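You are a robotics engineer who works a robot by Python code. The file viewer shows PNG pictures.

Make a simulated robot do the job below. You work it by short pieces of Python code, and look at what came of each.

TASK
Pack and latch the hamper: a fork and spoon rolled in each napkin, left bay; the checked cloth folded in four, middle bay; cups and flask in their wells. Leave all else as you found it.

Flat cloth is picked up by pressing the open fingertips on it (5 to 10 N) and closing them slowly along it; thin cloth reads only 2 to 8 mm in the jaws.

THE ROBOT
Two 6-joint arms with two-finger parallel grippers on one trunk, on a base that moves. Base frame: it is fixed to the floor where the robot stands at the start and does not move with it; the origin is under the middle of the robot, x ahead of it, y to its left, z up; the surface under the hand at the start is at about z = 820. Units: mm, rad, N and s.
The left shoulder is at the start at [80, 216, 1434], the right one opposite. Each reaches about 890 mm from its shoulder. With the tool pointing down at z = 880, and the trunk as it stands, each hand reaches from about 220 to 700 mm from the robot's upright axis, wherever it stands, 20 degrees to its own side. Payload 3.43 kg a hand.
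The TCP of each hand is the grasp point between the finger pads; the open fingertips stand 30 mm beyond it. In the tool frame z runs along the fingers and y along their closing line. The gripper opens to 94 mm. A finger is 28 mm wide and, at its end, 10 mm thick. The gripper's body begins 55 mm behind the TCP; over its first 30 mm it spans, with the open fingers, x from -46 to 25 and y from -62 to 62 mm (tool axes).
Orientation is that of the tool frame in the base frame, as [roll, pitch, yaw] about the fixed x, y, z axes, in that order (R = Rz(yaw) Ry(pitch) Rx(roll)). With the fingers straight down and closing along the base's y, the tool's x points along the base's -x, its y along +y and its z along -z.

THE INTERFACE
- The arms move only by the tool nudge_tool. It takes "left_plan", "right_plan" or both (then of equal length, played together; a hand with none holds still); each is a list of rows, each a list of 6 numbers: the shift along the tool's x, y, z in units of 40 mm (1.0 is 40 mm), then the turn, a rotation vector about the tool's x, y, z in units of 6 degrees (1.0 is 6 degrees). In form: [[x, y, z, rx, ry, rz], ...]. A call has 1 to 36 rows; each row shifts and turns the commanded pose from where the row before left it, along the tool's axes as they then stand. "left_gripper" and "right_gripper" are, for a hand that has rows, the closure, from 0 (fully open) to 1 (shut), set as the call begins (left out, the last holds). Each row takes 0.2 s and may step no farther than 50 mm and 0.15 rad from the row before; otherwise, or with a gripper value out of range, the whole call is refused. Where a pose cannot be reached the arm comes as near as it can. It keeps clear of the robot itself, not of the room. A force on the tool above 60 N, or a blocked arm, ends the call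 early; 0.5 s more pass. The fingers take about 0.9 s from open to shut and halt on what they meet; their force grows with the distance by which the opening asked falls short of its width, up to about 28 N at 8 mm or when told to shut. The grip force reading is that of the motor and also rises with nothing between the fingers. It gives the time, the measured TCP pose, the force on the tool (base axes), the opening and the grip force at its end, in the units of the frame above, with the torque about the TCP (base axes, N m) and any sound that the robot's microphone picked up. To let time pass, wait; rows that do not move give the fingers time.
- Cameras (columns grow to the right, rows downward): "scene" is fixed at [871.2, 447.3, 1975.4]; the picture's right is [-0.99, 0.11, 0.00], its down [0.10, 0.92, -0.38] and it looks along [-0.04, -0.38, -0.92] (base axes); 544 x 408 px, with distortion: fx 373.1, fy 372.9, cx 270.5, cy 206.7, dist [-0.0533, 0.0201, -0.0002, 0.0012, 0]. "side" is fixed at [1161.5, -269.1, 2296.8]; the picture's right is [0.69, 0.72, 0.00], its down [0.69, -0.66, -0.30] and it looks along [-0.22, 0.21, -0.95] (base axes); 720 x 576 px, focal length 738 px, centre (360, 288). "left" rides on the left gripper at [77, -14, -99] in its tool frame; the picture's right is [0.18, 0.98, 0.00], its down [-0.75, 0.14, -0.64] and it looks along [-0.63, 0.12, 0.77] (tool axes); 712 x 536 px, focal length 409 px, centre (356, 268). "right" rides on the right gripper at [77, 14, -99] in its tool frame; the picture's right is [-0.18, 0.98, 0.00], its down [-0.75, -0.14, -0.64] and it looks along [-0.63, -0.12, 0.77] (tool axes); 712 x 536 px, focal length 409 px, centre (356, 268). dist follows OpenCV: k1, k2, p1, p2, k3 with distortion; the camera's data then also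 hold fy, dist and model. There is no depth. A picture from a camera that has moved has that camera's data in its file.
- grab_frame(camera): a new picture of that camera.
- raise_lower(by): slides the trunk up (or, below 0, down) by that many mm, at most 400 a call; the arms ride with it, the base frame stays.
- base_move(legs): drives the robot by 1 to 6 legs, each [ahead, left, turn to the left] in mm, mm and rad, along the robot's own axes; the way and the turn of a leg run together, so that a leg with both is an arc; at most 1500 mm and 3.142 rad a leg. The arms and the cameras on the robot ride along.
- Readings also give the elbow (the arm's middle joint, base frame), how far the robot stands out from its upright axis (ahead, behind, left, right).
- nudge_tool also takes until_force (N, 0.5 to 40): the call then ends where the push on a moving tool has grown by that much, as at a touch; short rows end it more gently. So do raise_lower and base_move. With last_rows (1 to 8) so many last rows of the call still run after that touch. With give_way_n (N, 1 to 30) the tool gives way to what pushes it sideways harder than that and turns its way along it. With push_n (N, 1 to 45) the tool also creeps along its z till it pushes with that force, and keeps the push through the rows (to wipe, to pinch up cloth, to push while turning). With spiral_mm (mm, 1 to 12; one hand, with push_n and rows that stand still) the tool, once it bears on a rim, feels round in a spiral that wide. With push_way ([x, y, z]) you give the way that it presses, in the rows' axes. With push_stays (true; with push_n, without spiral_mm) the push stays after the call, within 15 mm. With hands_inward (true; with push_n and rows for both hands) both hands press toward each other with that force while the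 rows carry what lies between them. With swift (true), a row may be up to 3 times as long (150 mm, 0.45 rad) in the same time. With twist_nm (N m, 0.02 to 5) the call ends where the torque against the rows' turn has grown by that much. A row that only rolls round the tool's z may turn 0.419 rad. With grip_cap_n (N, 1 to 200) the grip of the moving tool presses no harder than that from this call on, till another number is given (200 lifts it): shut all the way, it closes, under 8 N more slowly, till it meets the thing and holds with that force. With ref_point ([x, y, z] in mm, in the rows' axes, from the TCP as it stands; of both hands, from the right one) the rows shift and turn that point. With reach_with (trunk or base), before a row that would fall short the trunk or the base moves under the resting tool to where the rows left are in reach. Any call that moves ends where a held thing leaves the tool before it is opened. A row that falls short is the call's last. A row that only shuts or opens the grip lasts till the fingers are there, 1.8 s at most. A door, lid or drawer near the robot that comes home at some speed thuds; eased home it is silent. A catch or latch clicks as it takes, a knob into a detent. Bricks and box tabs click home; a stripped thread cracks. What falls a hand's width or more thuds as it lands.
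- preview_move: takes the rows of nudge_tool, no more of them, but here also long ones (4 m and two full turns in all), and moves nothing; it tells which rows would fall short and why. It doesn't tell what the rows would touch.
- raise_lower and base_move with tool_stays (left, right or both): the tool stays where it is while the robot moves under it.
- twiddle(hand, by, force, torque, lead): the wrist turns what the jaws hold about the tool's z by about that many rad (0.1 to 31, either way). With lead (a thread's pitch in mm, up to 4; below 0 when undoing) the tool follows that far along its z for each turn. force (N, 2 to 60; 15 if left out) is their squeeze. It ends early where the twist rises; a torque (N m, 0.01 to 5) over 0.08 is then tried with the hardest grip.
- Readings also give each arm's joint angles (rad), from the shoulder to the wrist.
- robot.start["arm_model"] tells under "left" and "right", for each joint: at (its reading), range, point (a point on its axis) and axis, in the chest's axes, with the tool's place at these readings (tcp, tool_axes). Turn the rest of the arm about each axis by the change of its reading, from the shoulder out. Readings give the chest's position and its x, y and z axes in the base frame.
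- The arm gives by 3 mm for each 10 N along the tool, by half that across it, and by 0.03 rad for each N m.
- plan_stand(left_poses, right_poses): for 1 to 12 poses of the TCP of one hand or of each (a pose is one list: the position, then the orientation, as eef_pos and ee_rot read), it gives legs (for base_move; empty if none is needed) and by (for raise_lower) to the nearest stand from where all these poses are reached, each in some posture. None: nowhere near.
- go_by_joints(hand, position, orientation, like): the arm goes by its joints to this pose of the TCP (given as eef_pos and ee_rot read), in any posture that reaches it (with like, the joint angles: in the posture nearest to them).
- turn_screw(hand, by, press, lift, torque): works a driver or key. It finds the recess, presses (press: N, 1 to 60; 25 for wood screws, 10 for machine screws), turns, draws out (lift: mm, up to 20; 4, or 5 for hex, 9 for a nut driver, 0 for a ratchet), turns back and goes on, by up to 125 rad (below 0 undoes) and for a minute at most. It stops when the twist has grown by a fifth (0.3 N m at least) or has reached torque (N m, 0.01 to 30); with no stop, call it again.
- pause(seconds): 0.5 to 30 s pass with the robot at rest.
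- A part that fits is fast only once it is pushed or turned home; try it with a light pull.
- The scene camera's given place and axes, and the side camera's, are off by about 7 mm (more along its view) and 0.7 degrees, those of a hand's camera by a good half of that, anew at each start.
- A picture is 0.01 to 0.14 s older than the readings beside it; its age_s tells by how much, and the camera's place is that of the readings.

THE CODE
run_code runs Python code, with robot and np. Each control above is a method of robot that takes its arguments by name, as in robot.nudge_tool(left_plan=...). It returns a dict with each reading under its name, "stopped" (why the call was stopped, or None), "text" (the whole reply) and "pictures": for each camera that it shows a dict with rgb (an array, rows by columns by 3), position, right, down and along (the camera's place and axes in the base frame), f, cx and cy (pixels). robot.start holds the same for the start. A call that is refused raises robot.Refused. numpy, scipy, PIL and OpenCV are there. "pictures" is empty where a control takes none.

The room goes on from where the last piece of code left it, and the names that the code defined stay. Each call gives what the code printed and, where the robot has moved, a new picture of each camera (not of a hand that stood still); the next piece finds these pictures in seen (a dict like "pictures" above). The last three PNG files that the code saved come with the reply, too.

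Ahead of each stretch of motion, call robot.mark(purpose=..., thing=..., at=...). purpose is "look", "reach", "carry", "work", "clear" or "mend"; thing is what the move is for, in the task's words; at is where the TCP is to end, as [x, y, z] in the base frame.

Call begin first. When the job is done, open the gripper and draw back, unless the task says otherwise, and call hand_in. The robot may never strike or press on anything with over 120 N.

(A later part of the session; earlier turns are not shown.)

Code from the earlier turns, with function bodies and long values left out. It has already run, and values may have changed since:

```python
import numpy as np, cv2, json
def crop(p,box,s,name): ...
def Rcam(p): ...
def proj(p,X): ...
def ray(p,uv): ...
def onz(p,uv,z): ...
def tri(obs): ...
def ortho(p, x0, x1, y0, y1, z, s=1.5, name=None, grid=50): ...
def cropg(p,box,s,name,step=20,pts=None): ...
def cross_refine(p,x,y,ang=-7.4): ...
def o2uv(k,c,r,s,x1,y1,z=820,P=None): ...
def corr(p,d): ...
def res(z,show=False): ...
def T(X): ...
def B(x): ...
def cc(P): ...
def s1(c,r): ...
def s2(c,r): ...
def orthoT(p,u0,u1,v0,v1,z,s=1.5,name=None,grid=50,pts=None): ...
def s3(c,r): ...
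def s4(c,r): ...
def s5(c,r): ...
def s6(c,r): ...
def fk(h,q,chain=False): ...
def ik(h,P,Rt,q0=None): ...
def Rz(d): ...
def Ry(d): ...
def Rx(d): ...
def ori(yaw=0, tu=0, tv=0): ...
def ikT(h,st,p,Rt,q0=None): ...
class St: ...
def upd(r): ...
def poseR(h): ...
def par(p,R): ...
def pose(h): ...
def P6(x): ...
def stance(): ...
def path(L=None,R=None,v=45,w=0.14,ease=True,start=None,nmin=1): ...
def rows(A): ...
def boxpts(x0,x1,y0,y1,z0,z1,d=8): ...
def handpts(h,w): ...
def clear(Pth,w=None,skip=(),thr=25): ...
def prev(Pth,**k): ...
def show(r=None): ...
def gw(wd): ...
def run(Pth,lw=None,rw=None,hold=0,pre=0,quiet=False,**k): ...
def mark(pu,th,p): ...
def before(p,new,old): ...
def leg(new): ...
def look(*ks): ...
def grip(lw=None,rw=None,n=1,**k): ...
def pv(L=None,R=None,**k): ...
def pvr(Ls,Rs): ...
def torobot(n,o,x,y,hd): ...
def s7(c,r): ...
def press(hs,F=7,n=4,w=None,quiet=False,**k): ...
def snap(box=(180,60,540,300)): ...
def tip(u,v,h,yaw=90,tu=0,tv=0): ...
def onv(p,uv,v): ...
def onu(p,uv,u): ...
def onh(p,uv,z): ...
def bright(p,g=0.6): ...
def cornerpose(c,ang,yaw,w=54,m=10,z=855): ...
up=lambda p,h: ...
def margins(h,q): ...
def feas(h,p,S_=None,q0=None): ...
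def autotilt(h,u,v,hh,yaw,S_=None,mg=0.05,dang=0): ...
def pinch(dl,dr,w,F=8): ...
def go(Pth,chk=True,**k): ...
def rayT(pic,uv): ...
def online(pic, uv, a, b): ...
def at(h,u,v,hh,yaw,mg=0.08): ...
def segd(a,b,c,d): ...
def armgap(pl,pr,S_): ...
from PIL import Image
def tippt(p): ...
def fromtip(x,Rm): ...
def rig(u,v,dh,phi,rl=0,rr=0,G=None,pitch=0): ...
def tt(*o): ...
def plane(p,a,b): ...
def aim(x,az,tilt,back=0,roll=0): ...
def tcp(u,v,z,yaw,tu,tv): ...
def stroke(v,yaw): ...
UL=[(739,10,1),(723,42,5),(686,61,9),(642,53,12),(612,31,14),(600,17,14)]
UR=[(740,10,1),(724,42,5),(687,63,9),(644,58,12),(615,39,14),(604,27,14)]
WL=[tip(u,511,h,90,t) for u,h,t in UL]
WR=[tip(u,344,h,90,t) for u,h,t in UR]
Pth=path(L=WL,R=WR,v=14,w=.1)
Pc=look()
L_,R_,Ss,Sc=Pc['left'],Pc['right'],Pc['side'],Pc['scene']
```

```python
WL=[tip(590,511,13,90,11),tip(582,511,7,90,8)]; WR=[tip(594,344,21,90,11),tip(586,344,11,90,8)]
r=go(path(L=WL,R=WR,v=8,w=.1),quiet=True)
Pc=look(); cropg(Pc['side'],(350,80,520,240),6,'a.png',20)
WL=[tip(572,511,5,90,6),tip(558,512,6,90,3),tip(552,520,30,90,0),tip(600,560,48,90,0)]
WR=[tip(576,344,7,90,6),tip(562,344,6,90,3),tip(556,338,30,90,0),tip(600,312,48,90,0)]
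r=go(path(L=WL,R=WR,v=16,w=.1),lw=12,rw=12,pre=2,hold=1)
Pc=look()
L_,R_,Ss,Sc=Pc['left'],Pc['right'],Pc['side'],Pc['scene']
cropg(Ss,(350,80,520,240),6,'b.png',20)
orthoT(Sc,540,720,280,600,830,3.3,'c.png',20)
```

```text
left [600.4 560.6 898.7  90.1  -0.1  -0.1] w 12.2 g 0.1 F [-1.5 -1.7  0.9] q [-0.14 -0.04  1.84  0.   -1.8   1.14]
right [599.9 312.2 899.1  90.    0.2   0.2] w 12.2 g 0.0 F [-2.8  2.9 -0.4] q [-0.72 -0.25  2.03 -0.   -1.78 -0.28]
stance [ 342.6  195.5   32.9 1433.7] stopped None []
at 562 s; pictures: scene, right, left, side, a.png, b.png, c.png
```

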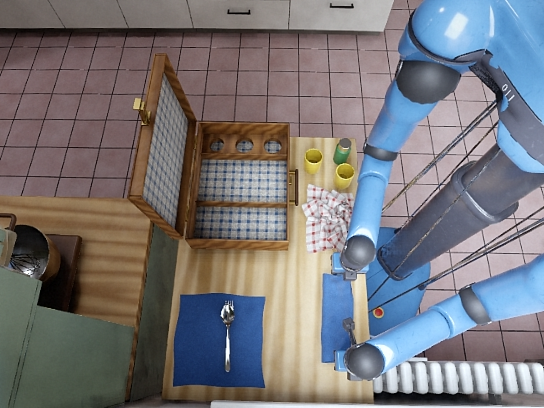

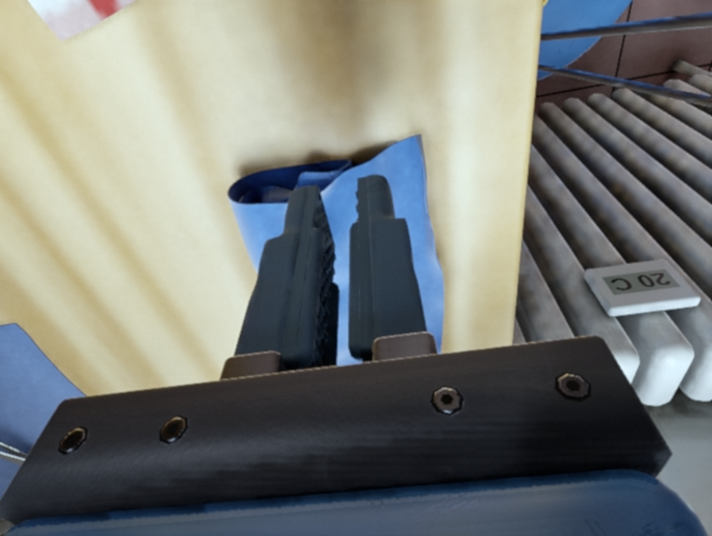

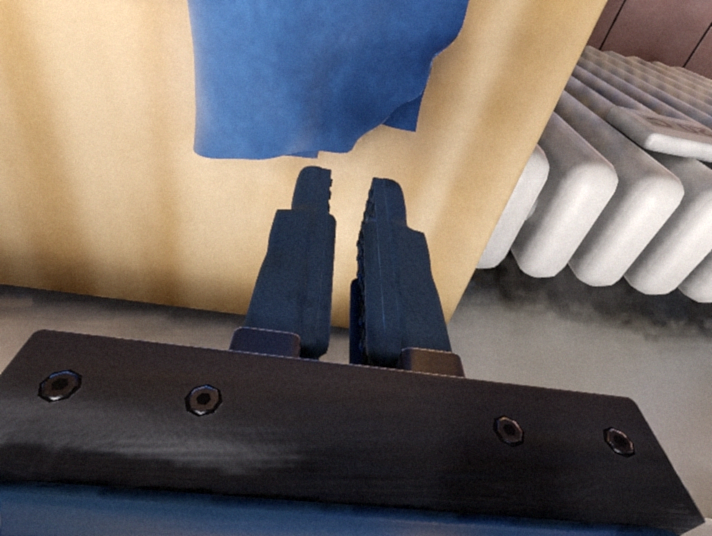

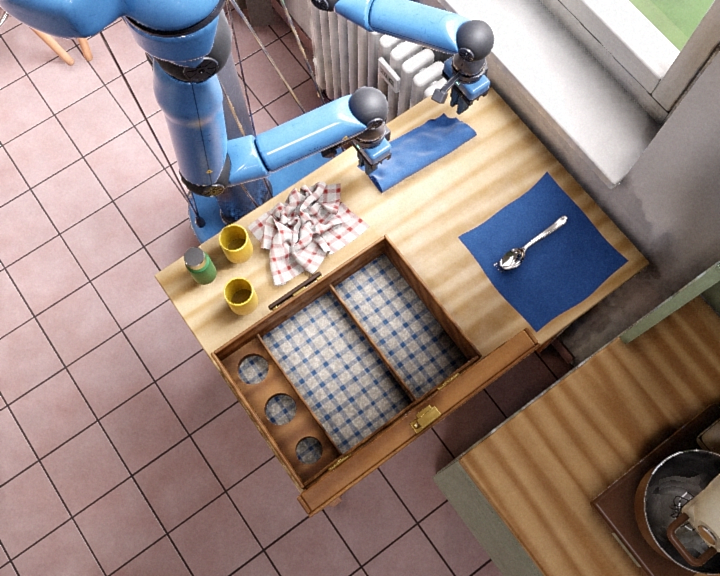

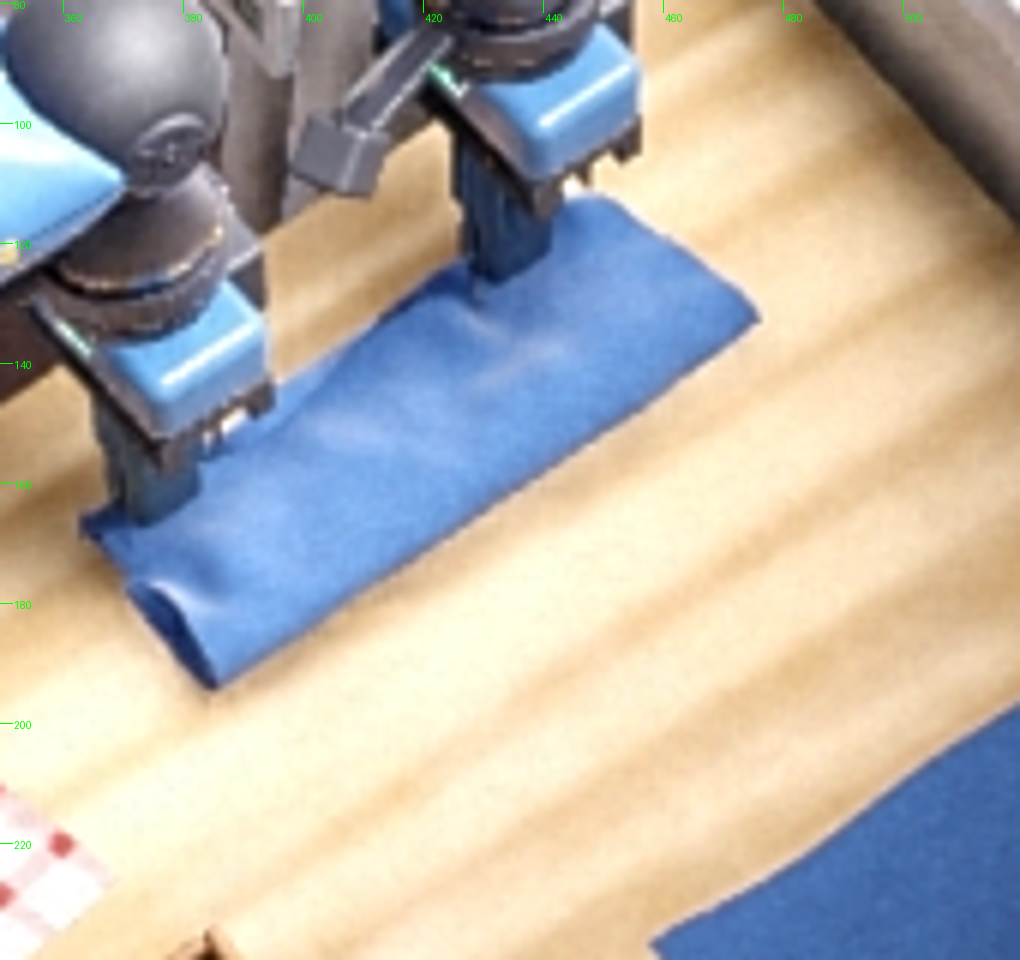

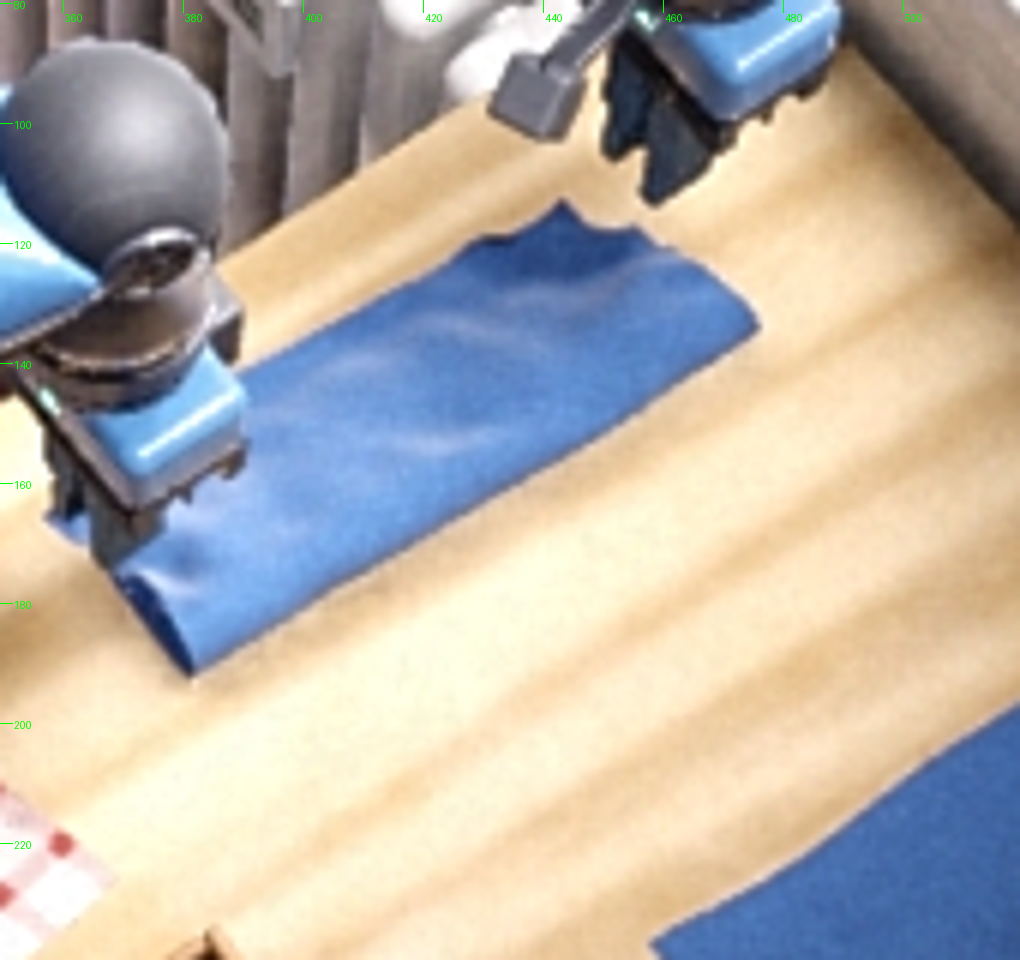

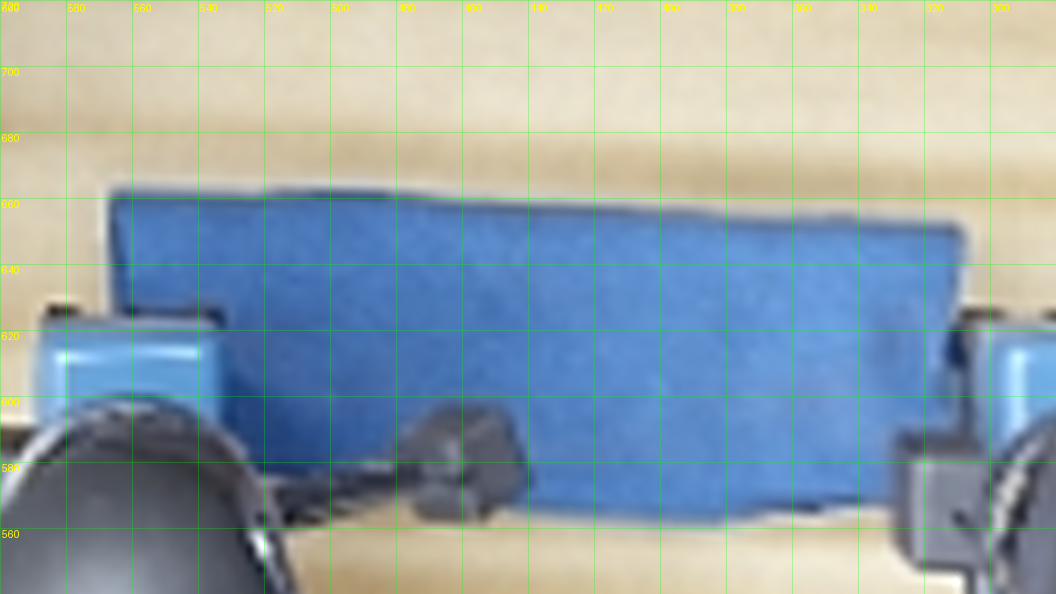

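```python
show()
print(stance())
```

```text
left [600.4 560.6 898.7  90.1  -0.1  -0.1] w 12.2 g 0.1 F [-1.5 -1.7  0.9] q [-0.14 -0.04  1.84  0.   -1.8   1.14]
right [599.9 312.2 899.1  90.    0.2   0.2] w 12.2 g 0.0 F [-2.8  2.9 -0.4] q [-0.72 -0.25  2.03 -0.   -1.78 -0.28]
stance [ 342.6  195.5   32.9 1433.7] stopped None []
(np.float64(342.56037214083733), np.float64(195.45189034320194), np.float64(32.865799875193), np.float64(1433.7))
at 562 s; pictures: none, as the robot has not moved
```

```python
P=look()
Image.fromarray(P['side']['rgb']).resize((1440,1152),Image.LANCZOS).save('a.png')
orthoT(P['left'],520,740,440,660,828,4,'b.png',20)
orthoT(P['right'],520,740,220,440,828,4,'c.png',20)
```

```text
at 562 s; pictures: a.png, b.png, c.png
```

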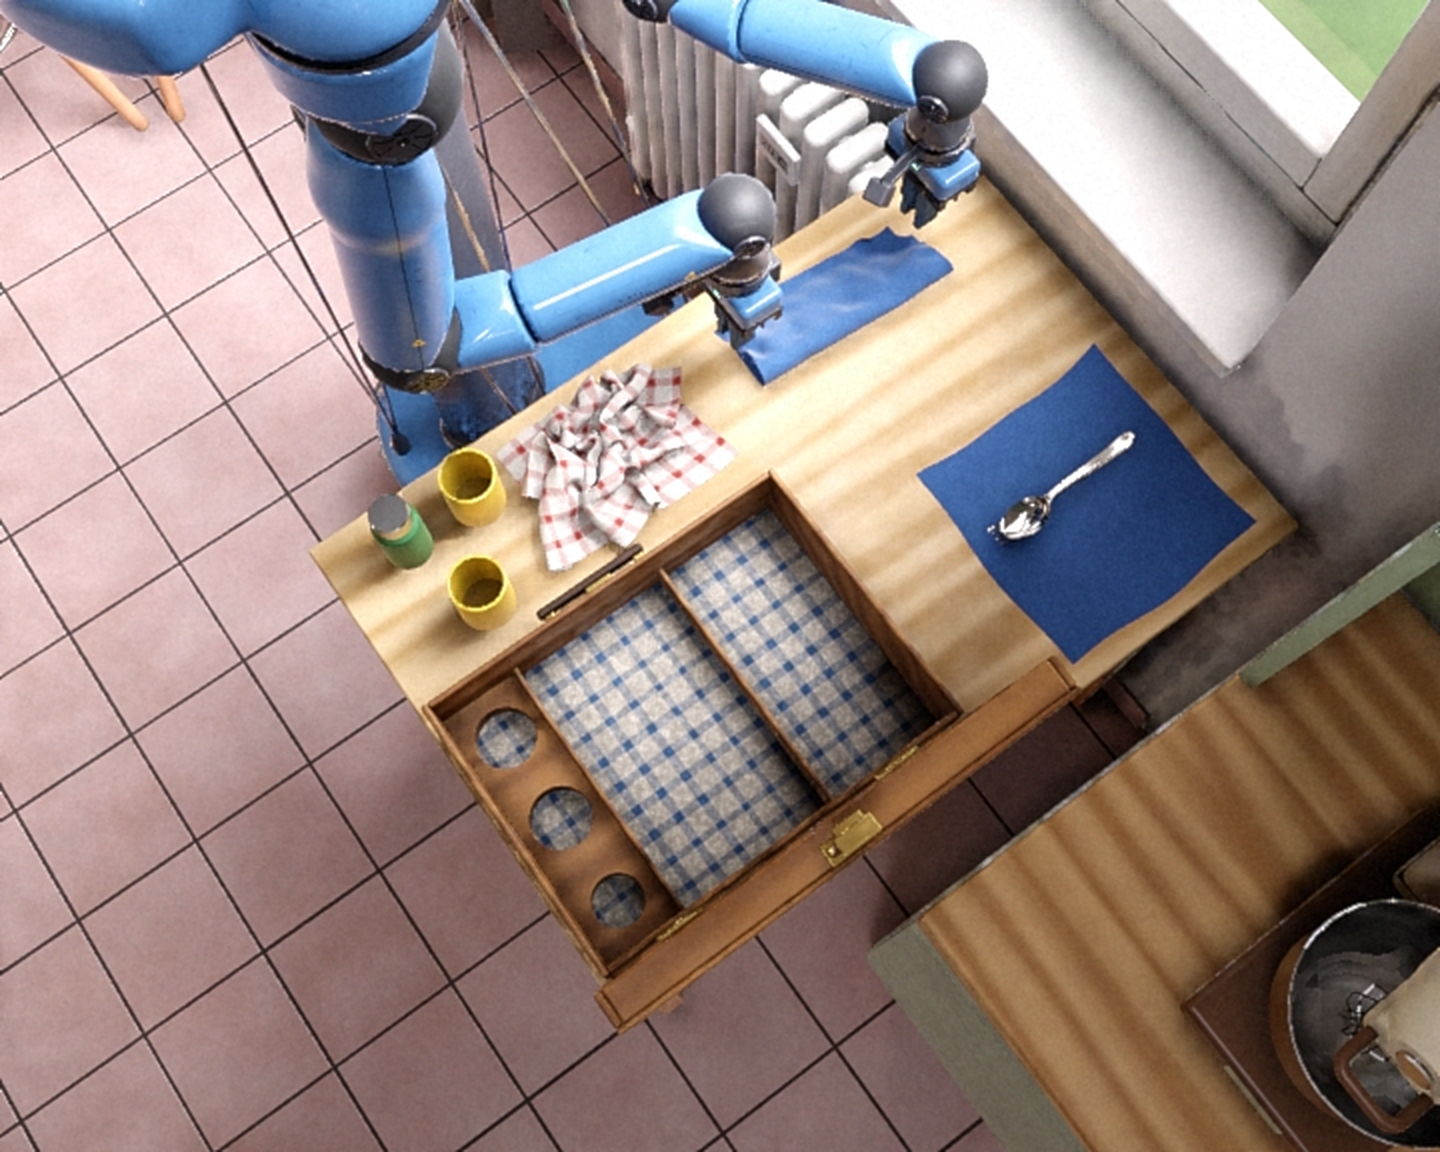

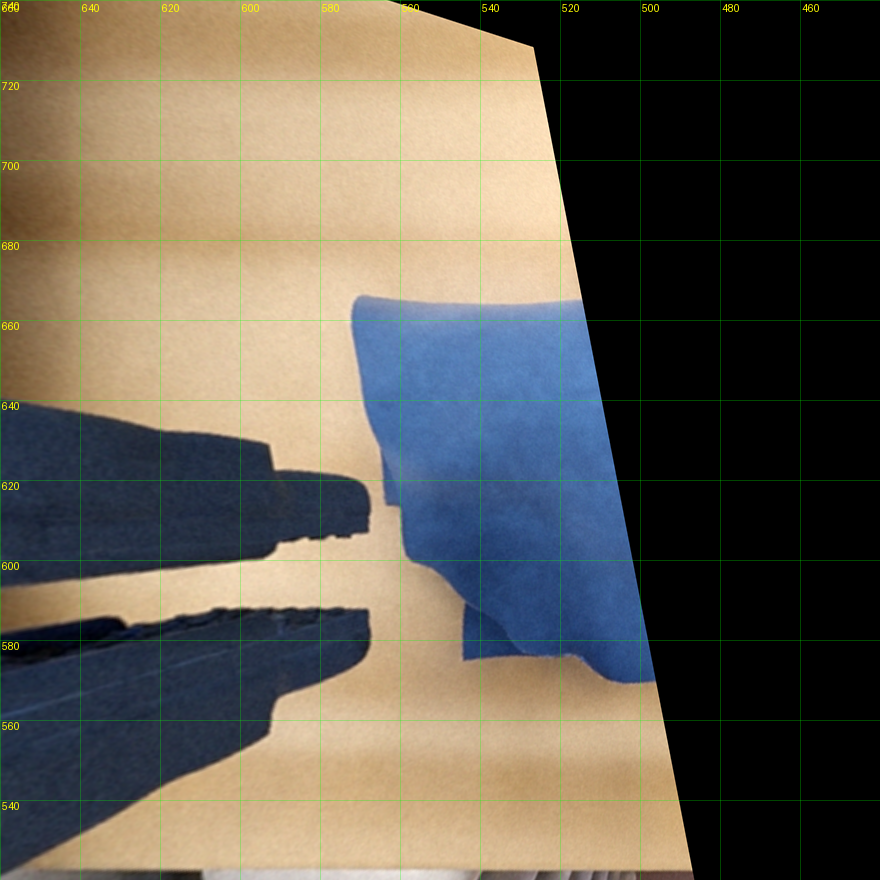

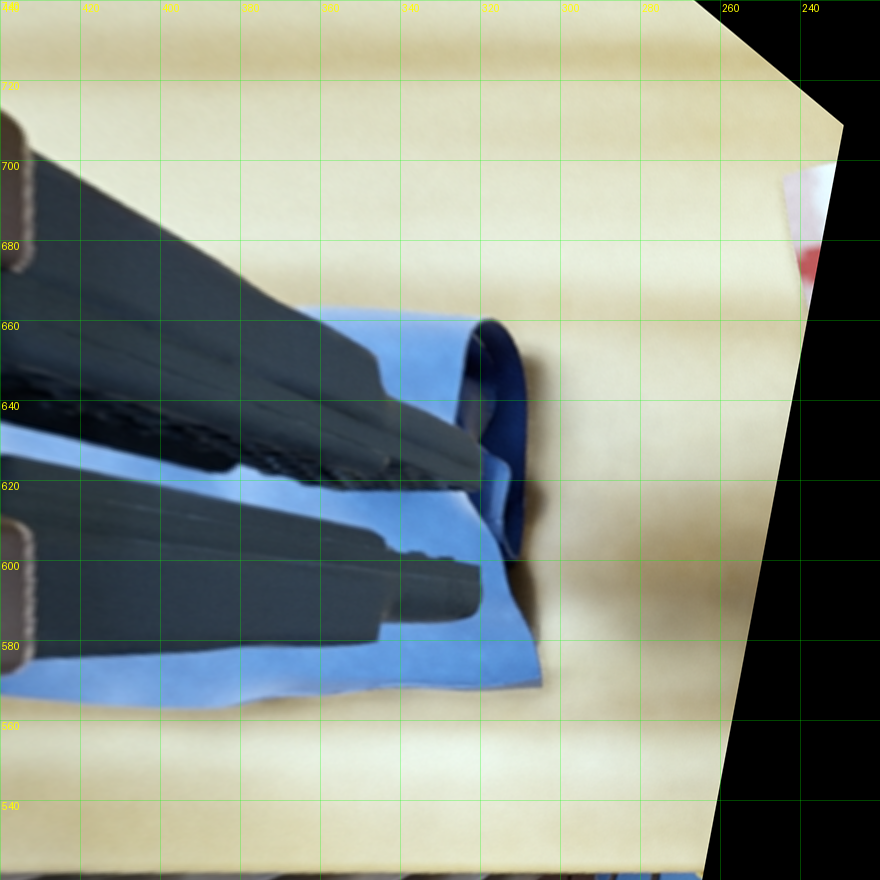

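```python
Image.fromarray(bright(P['right'],0.7)['rgb'] if isinstance(bright(P['right'],0.7),dict) else bright(P['right'],0.7)).resize((1424,1072),Image.LANCZOS).save('a.png')
orthoT(P['side'],520,720,270,610,828,3.5,'b.png',20)
orthoT(P['scene'],520,720,270,610,828,3.5,'c.png',20)
```

```text
at 562 s; pictures: a.png, b.png, c.png
```

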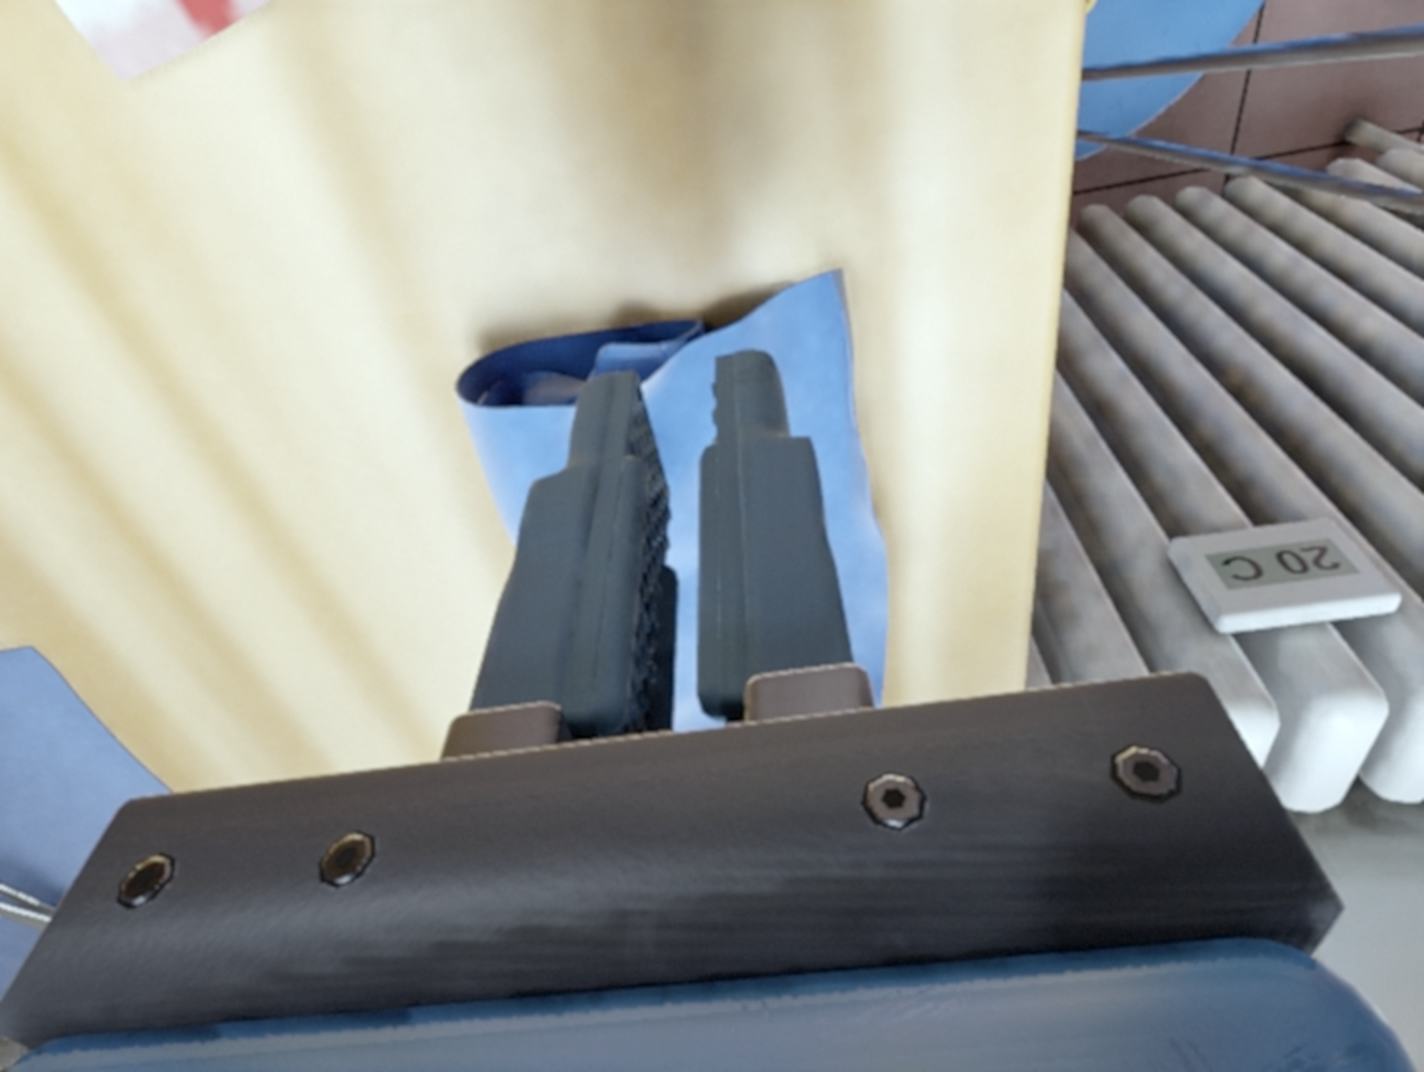

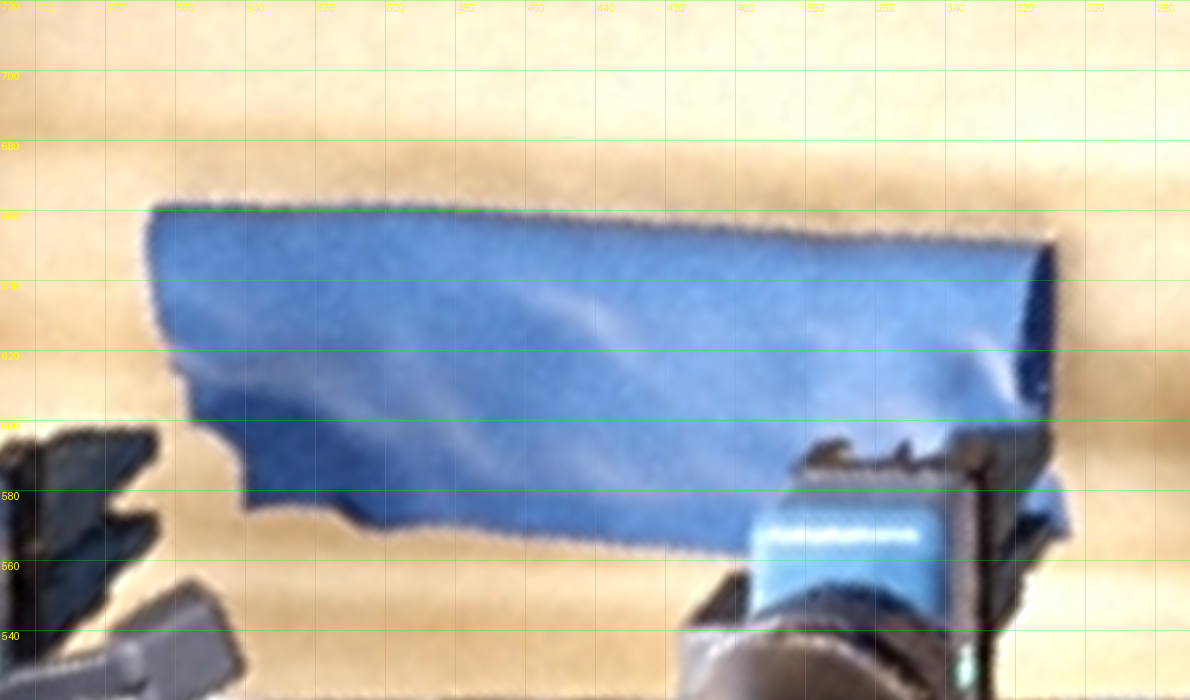

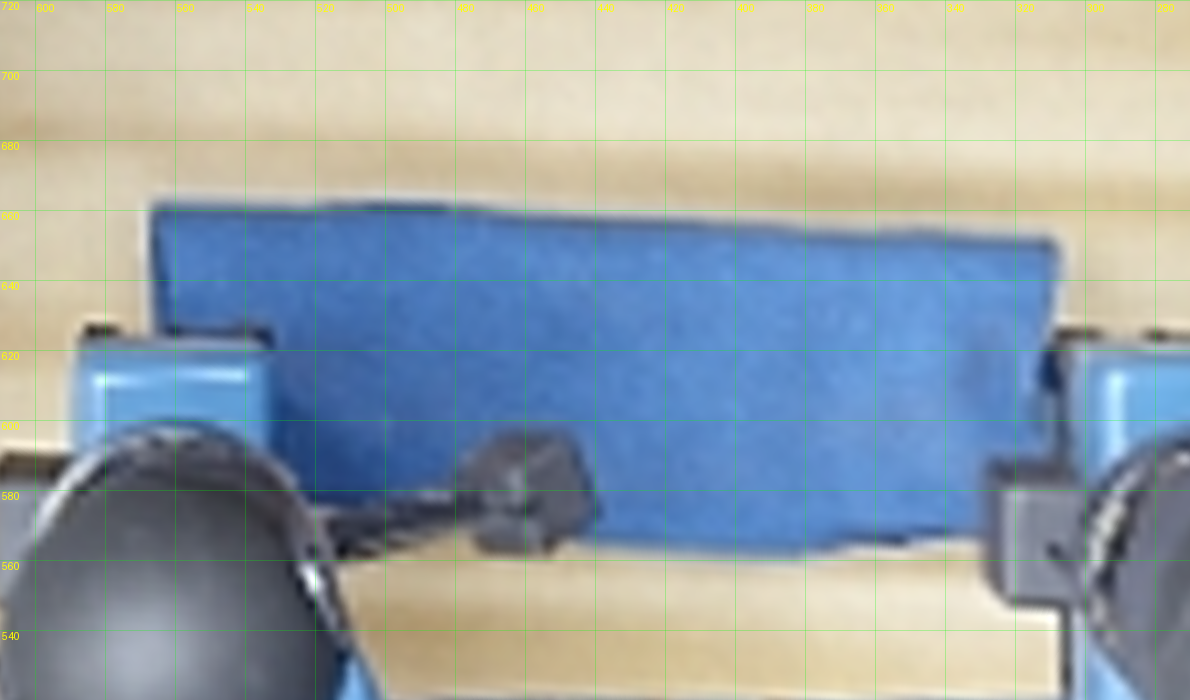

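```python
mark('reach','napkin roll 1',tip(626,315,0))
Pth=path(L=[tip(633,565,32),tip(634,565.5,3)],R=[tip(625,314,34),tip(626,314.5,3)],v=30)
r=go(Pth,lw=72,rw=72,grip_cap_n=200)
P=look()
Image.fromarray(P['left']['rgb']).save('a.png'); Image.fromarray(P['right']['rgb']).save('b.png')
orthoT(P['side'],520,720,270,610,828,3,'c.png',20)
```

```text
left [634.2 565.2 854.7  90.    0.2  -0.1] w 71.6 g 0.0 F [-0.8 -0.2  1.2] q [-0.17  0.04  1.61  0.   -1.64  1.17]
right [625.8 314.2 853.8  90.1   0.1   0.1] w 72.4 g 0.1 F [-0.7  0.8  0.5] q [-0.63 -0.22  1.87  0.   -1.64 -0.37]
stance [ 342.1  195.3   32.8 1433.8] stopped None []
at 563 s; pictures: scene, right, left, side, a.png, b.png, c.png
```

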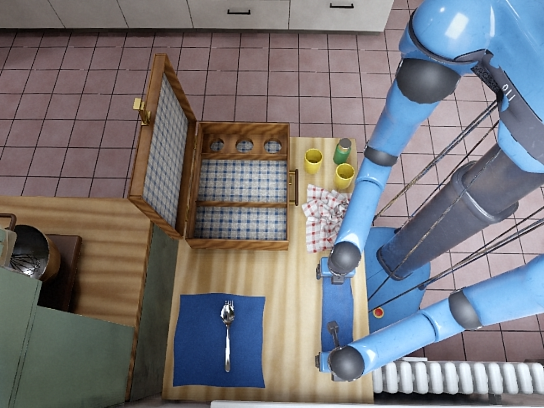

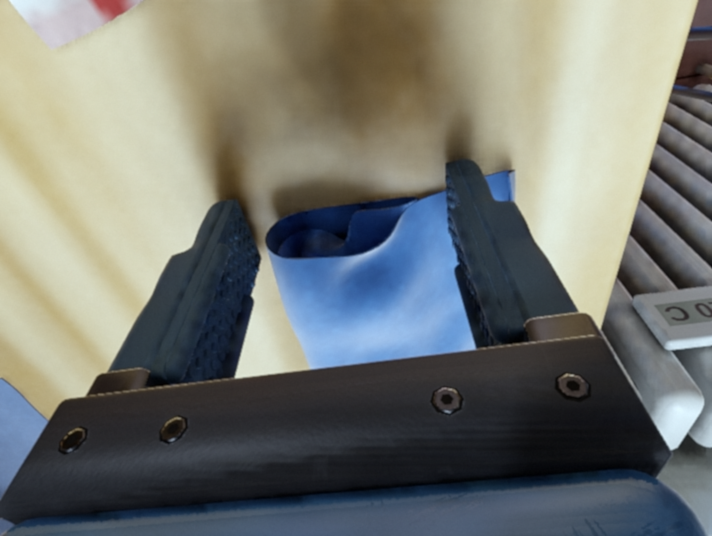

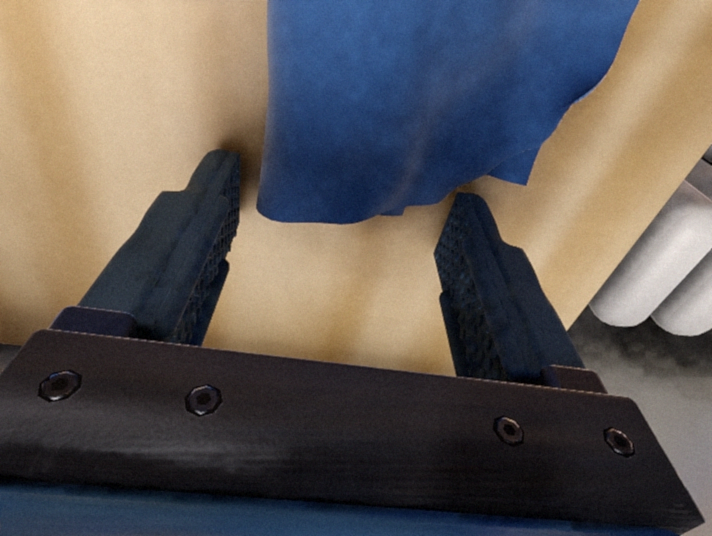

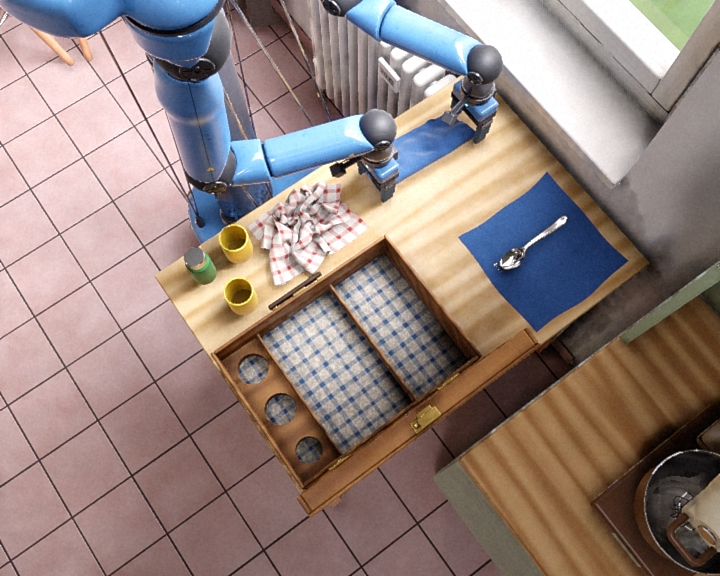

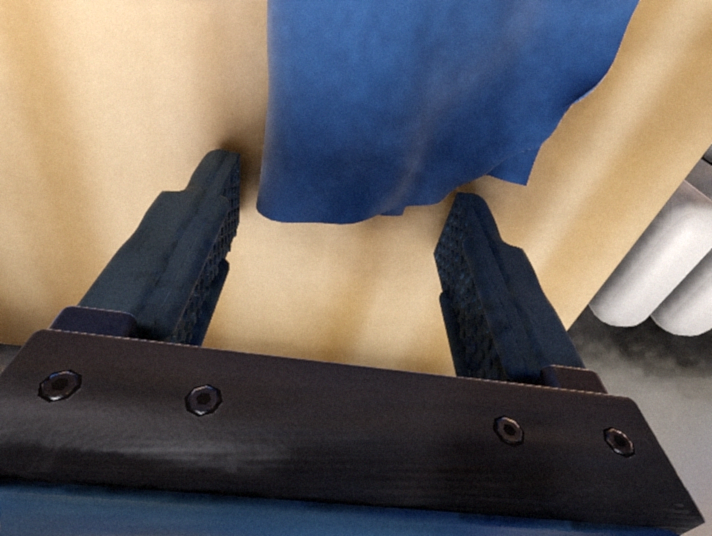

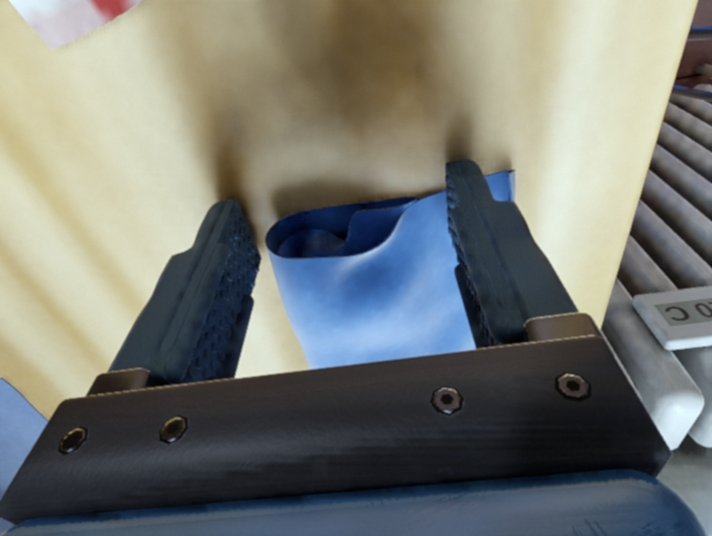

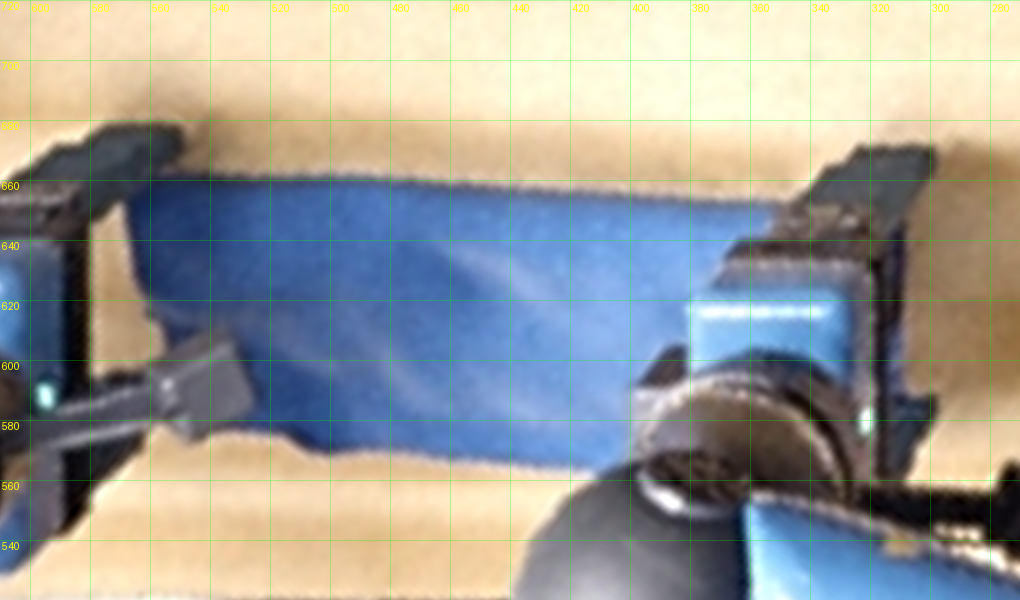

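```python
orthoT(P['left'],570,700,490,600,824,7,'a.png',10)
orthoT(P['right'],560,690,280,370,824,7,'b.png',10)
```

```text
at 563 s; pictures: a.png, b.png
```

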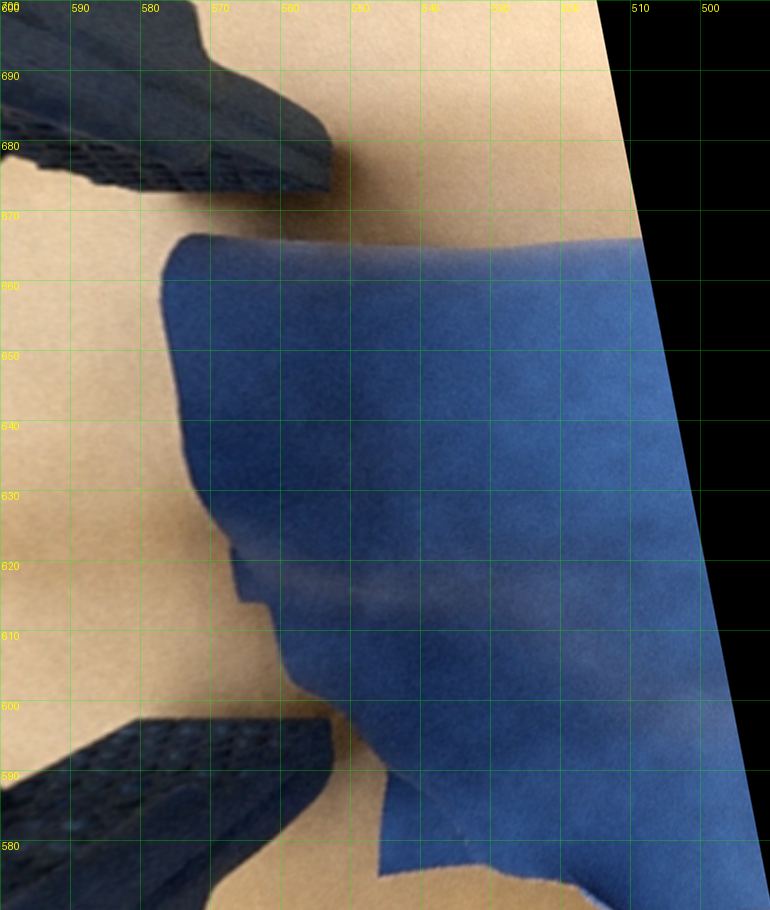

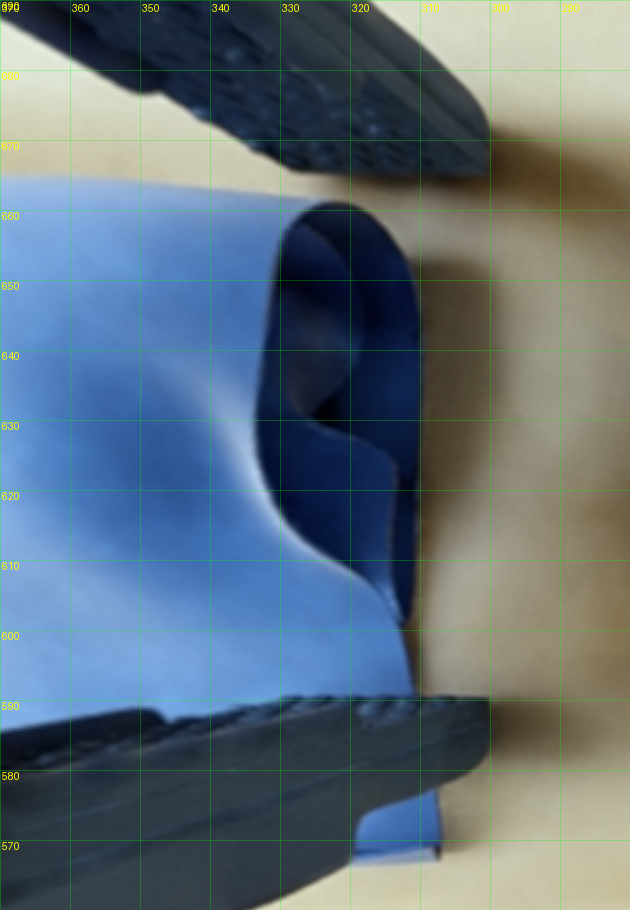

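```python
mark('work','napkin roll 1',tip(630,440,0))
r=press(('left','right'),6,5)
Pth={h:np.array([pose(h)]*19) for h in('left','right')}
r=run(Pth,lw=0,rw=0,push_n=6,grip_cap_n=6)
P=look()
Image.fromarray(P['side']['rgb'][60:260,330:540]).resize((1050,1000),Image.LANCZOS).save('a.png')
```

```text
left [634.4 565.1 851.3  90.    0.1  -0.1] w 72.0 g 0.3 F [-1.5  0.3  7.7] q [-0.17  0.04  1.59  0.   -1.63  1.17]
right [626.1 313.5 850.9  90.2  -0.3   0.2] w 72.0 g 0.1 F [-0.2 -0.8  6.4] q [-0.62 -0.22  1.86  0.   -1.63 -0.38]
stance [ 341.9  194.8   32.8 1433.9] stopped None []
left [634.  564.7 851.2  89.6   0.1  -0. ] w 6.8 g 6.6 F [-1.1 -2.2  7.4] q [-0.17  0.04  1.59  0.   -1.63  1.16]
right [625.5 314.  851.1  90.1  -0.2   0.3] w 8.6 g 4.0 F [-2.1  2.   5.5] q [-0.62 -0.22  1.86  0.   -1.63 -0.38]
stance [ 341.3  194.6   32.8 1433.8] stopped None []
at 574 s; pictures: scene, right, left, side, a.png
```

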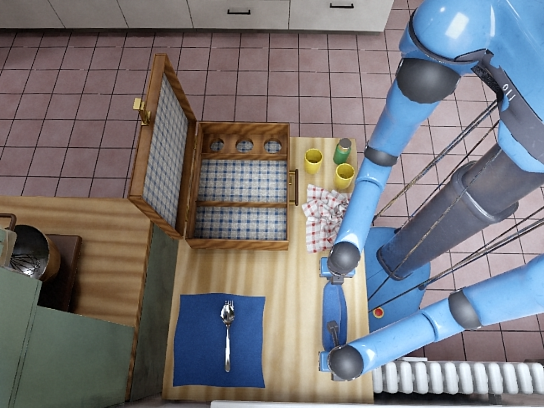

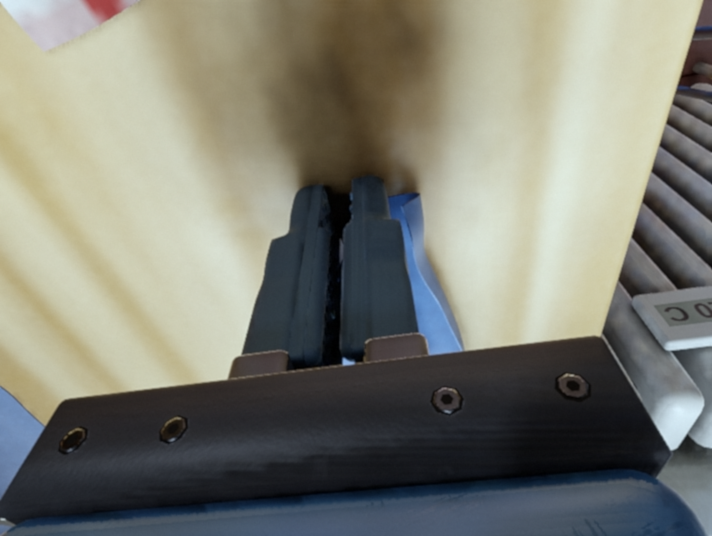

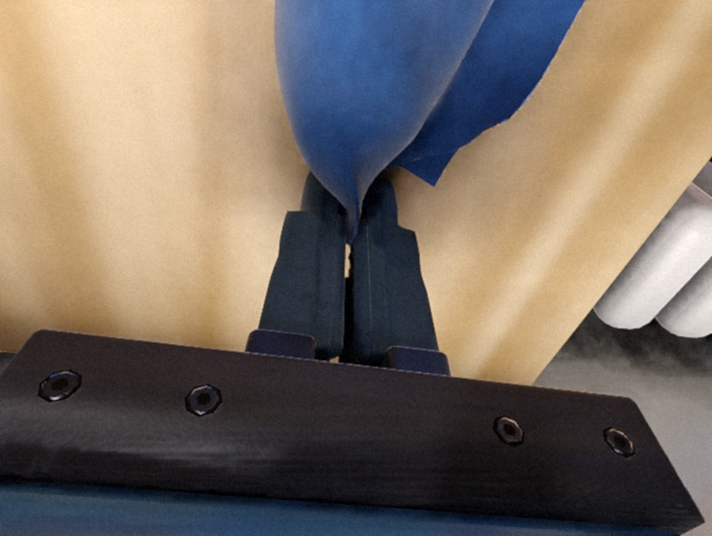

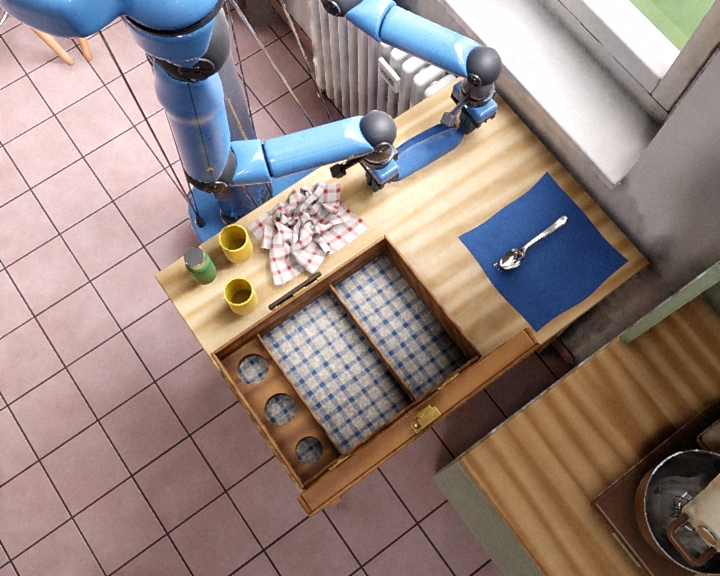

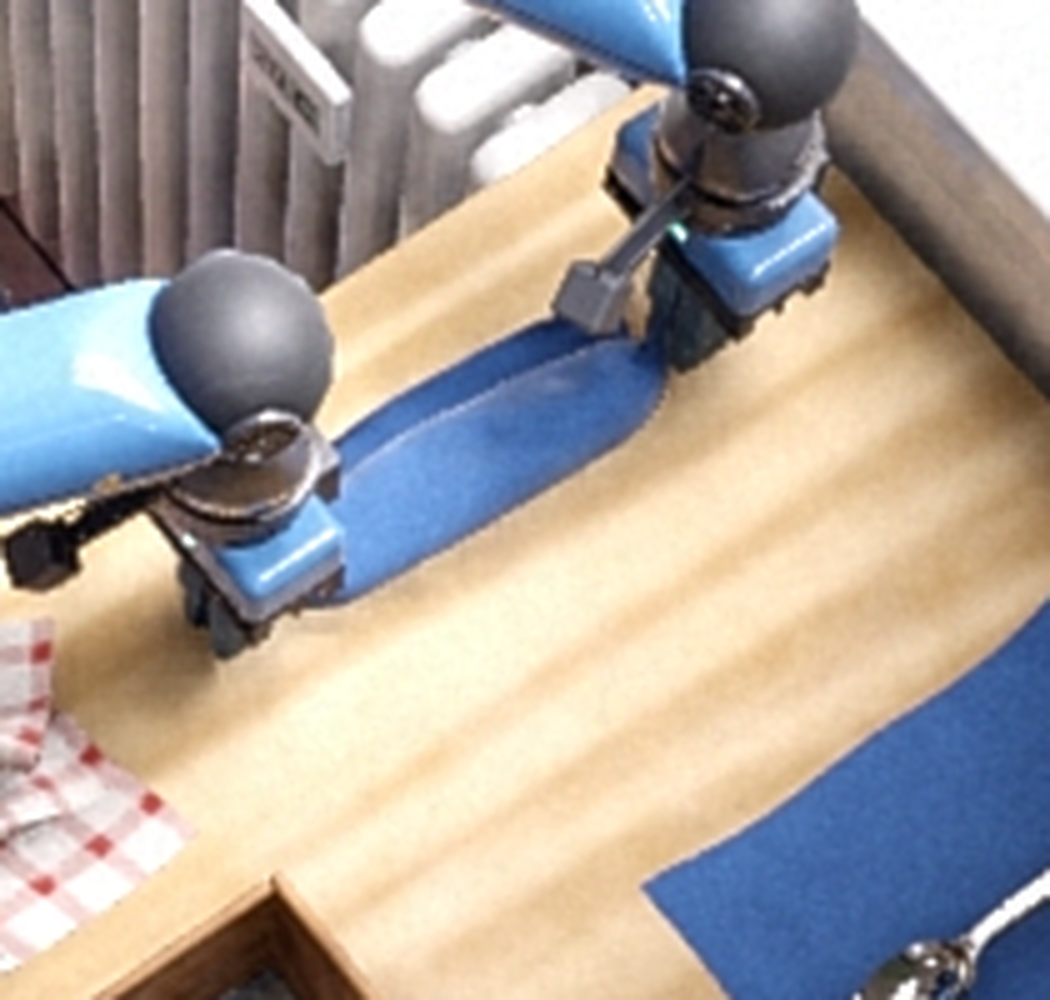

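```python
mark('carry','napkin roll 1',tip(640,440,35))
pl,pr_=pose('left'),pose('right')
Pth=path(L=[pl+P6([2,-1,12]),pl+P6([10,-3,38])],R=[pr_+P6([2,1,12]),pr_+P6([10,3,38])],v=12)
r=run(Pth,lw=0,rw=0,pre=3,hold=1,grip_cap_n=200)
P=look()
Image.fromarray(P['side']['rgb'][60:260,330:540]).resize((1050,1000),Image.LANCZOS).save('a.png')
```

```text
left [644.8 562.2 886.9  89.6   0.1  -0. ] w 6.1 g 27.7 F [ 0.  -1.9 -1.4] q [-0.19  0.06  1.68  0.   -1.74  1.18]
right [635.8 317.4 886.5  90.   -0.1   0.1] w 8.6 g 2.8 F [-1.3  0.8 -1.8] q [-0.6  -0.2   1.96  0.   -1.75 -0.4 ]
stance [ 342.3  195.5   32.8 1433.7] stopped None []
at 576 s; pictures: scene, right, left, side, a.png
```

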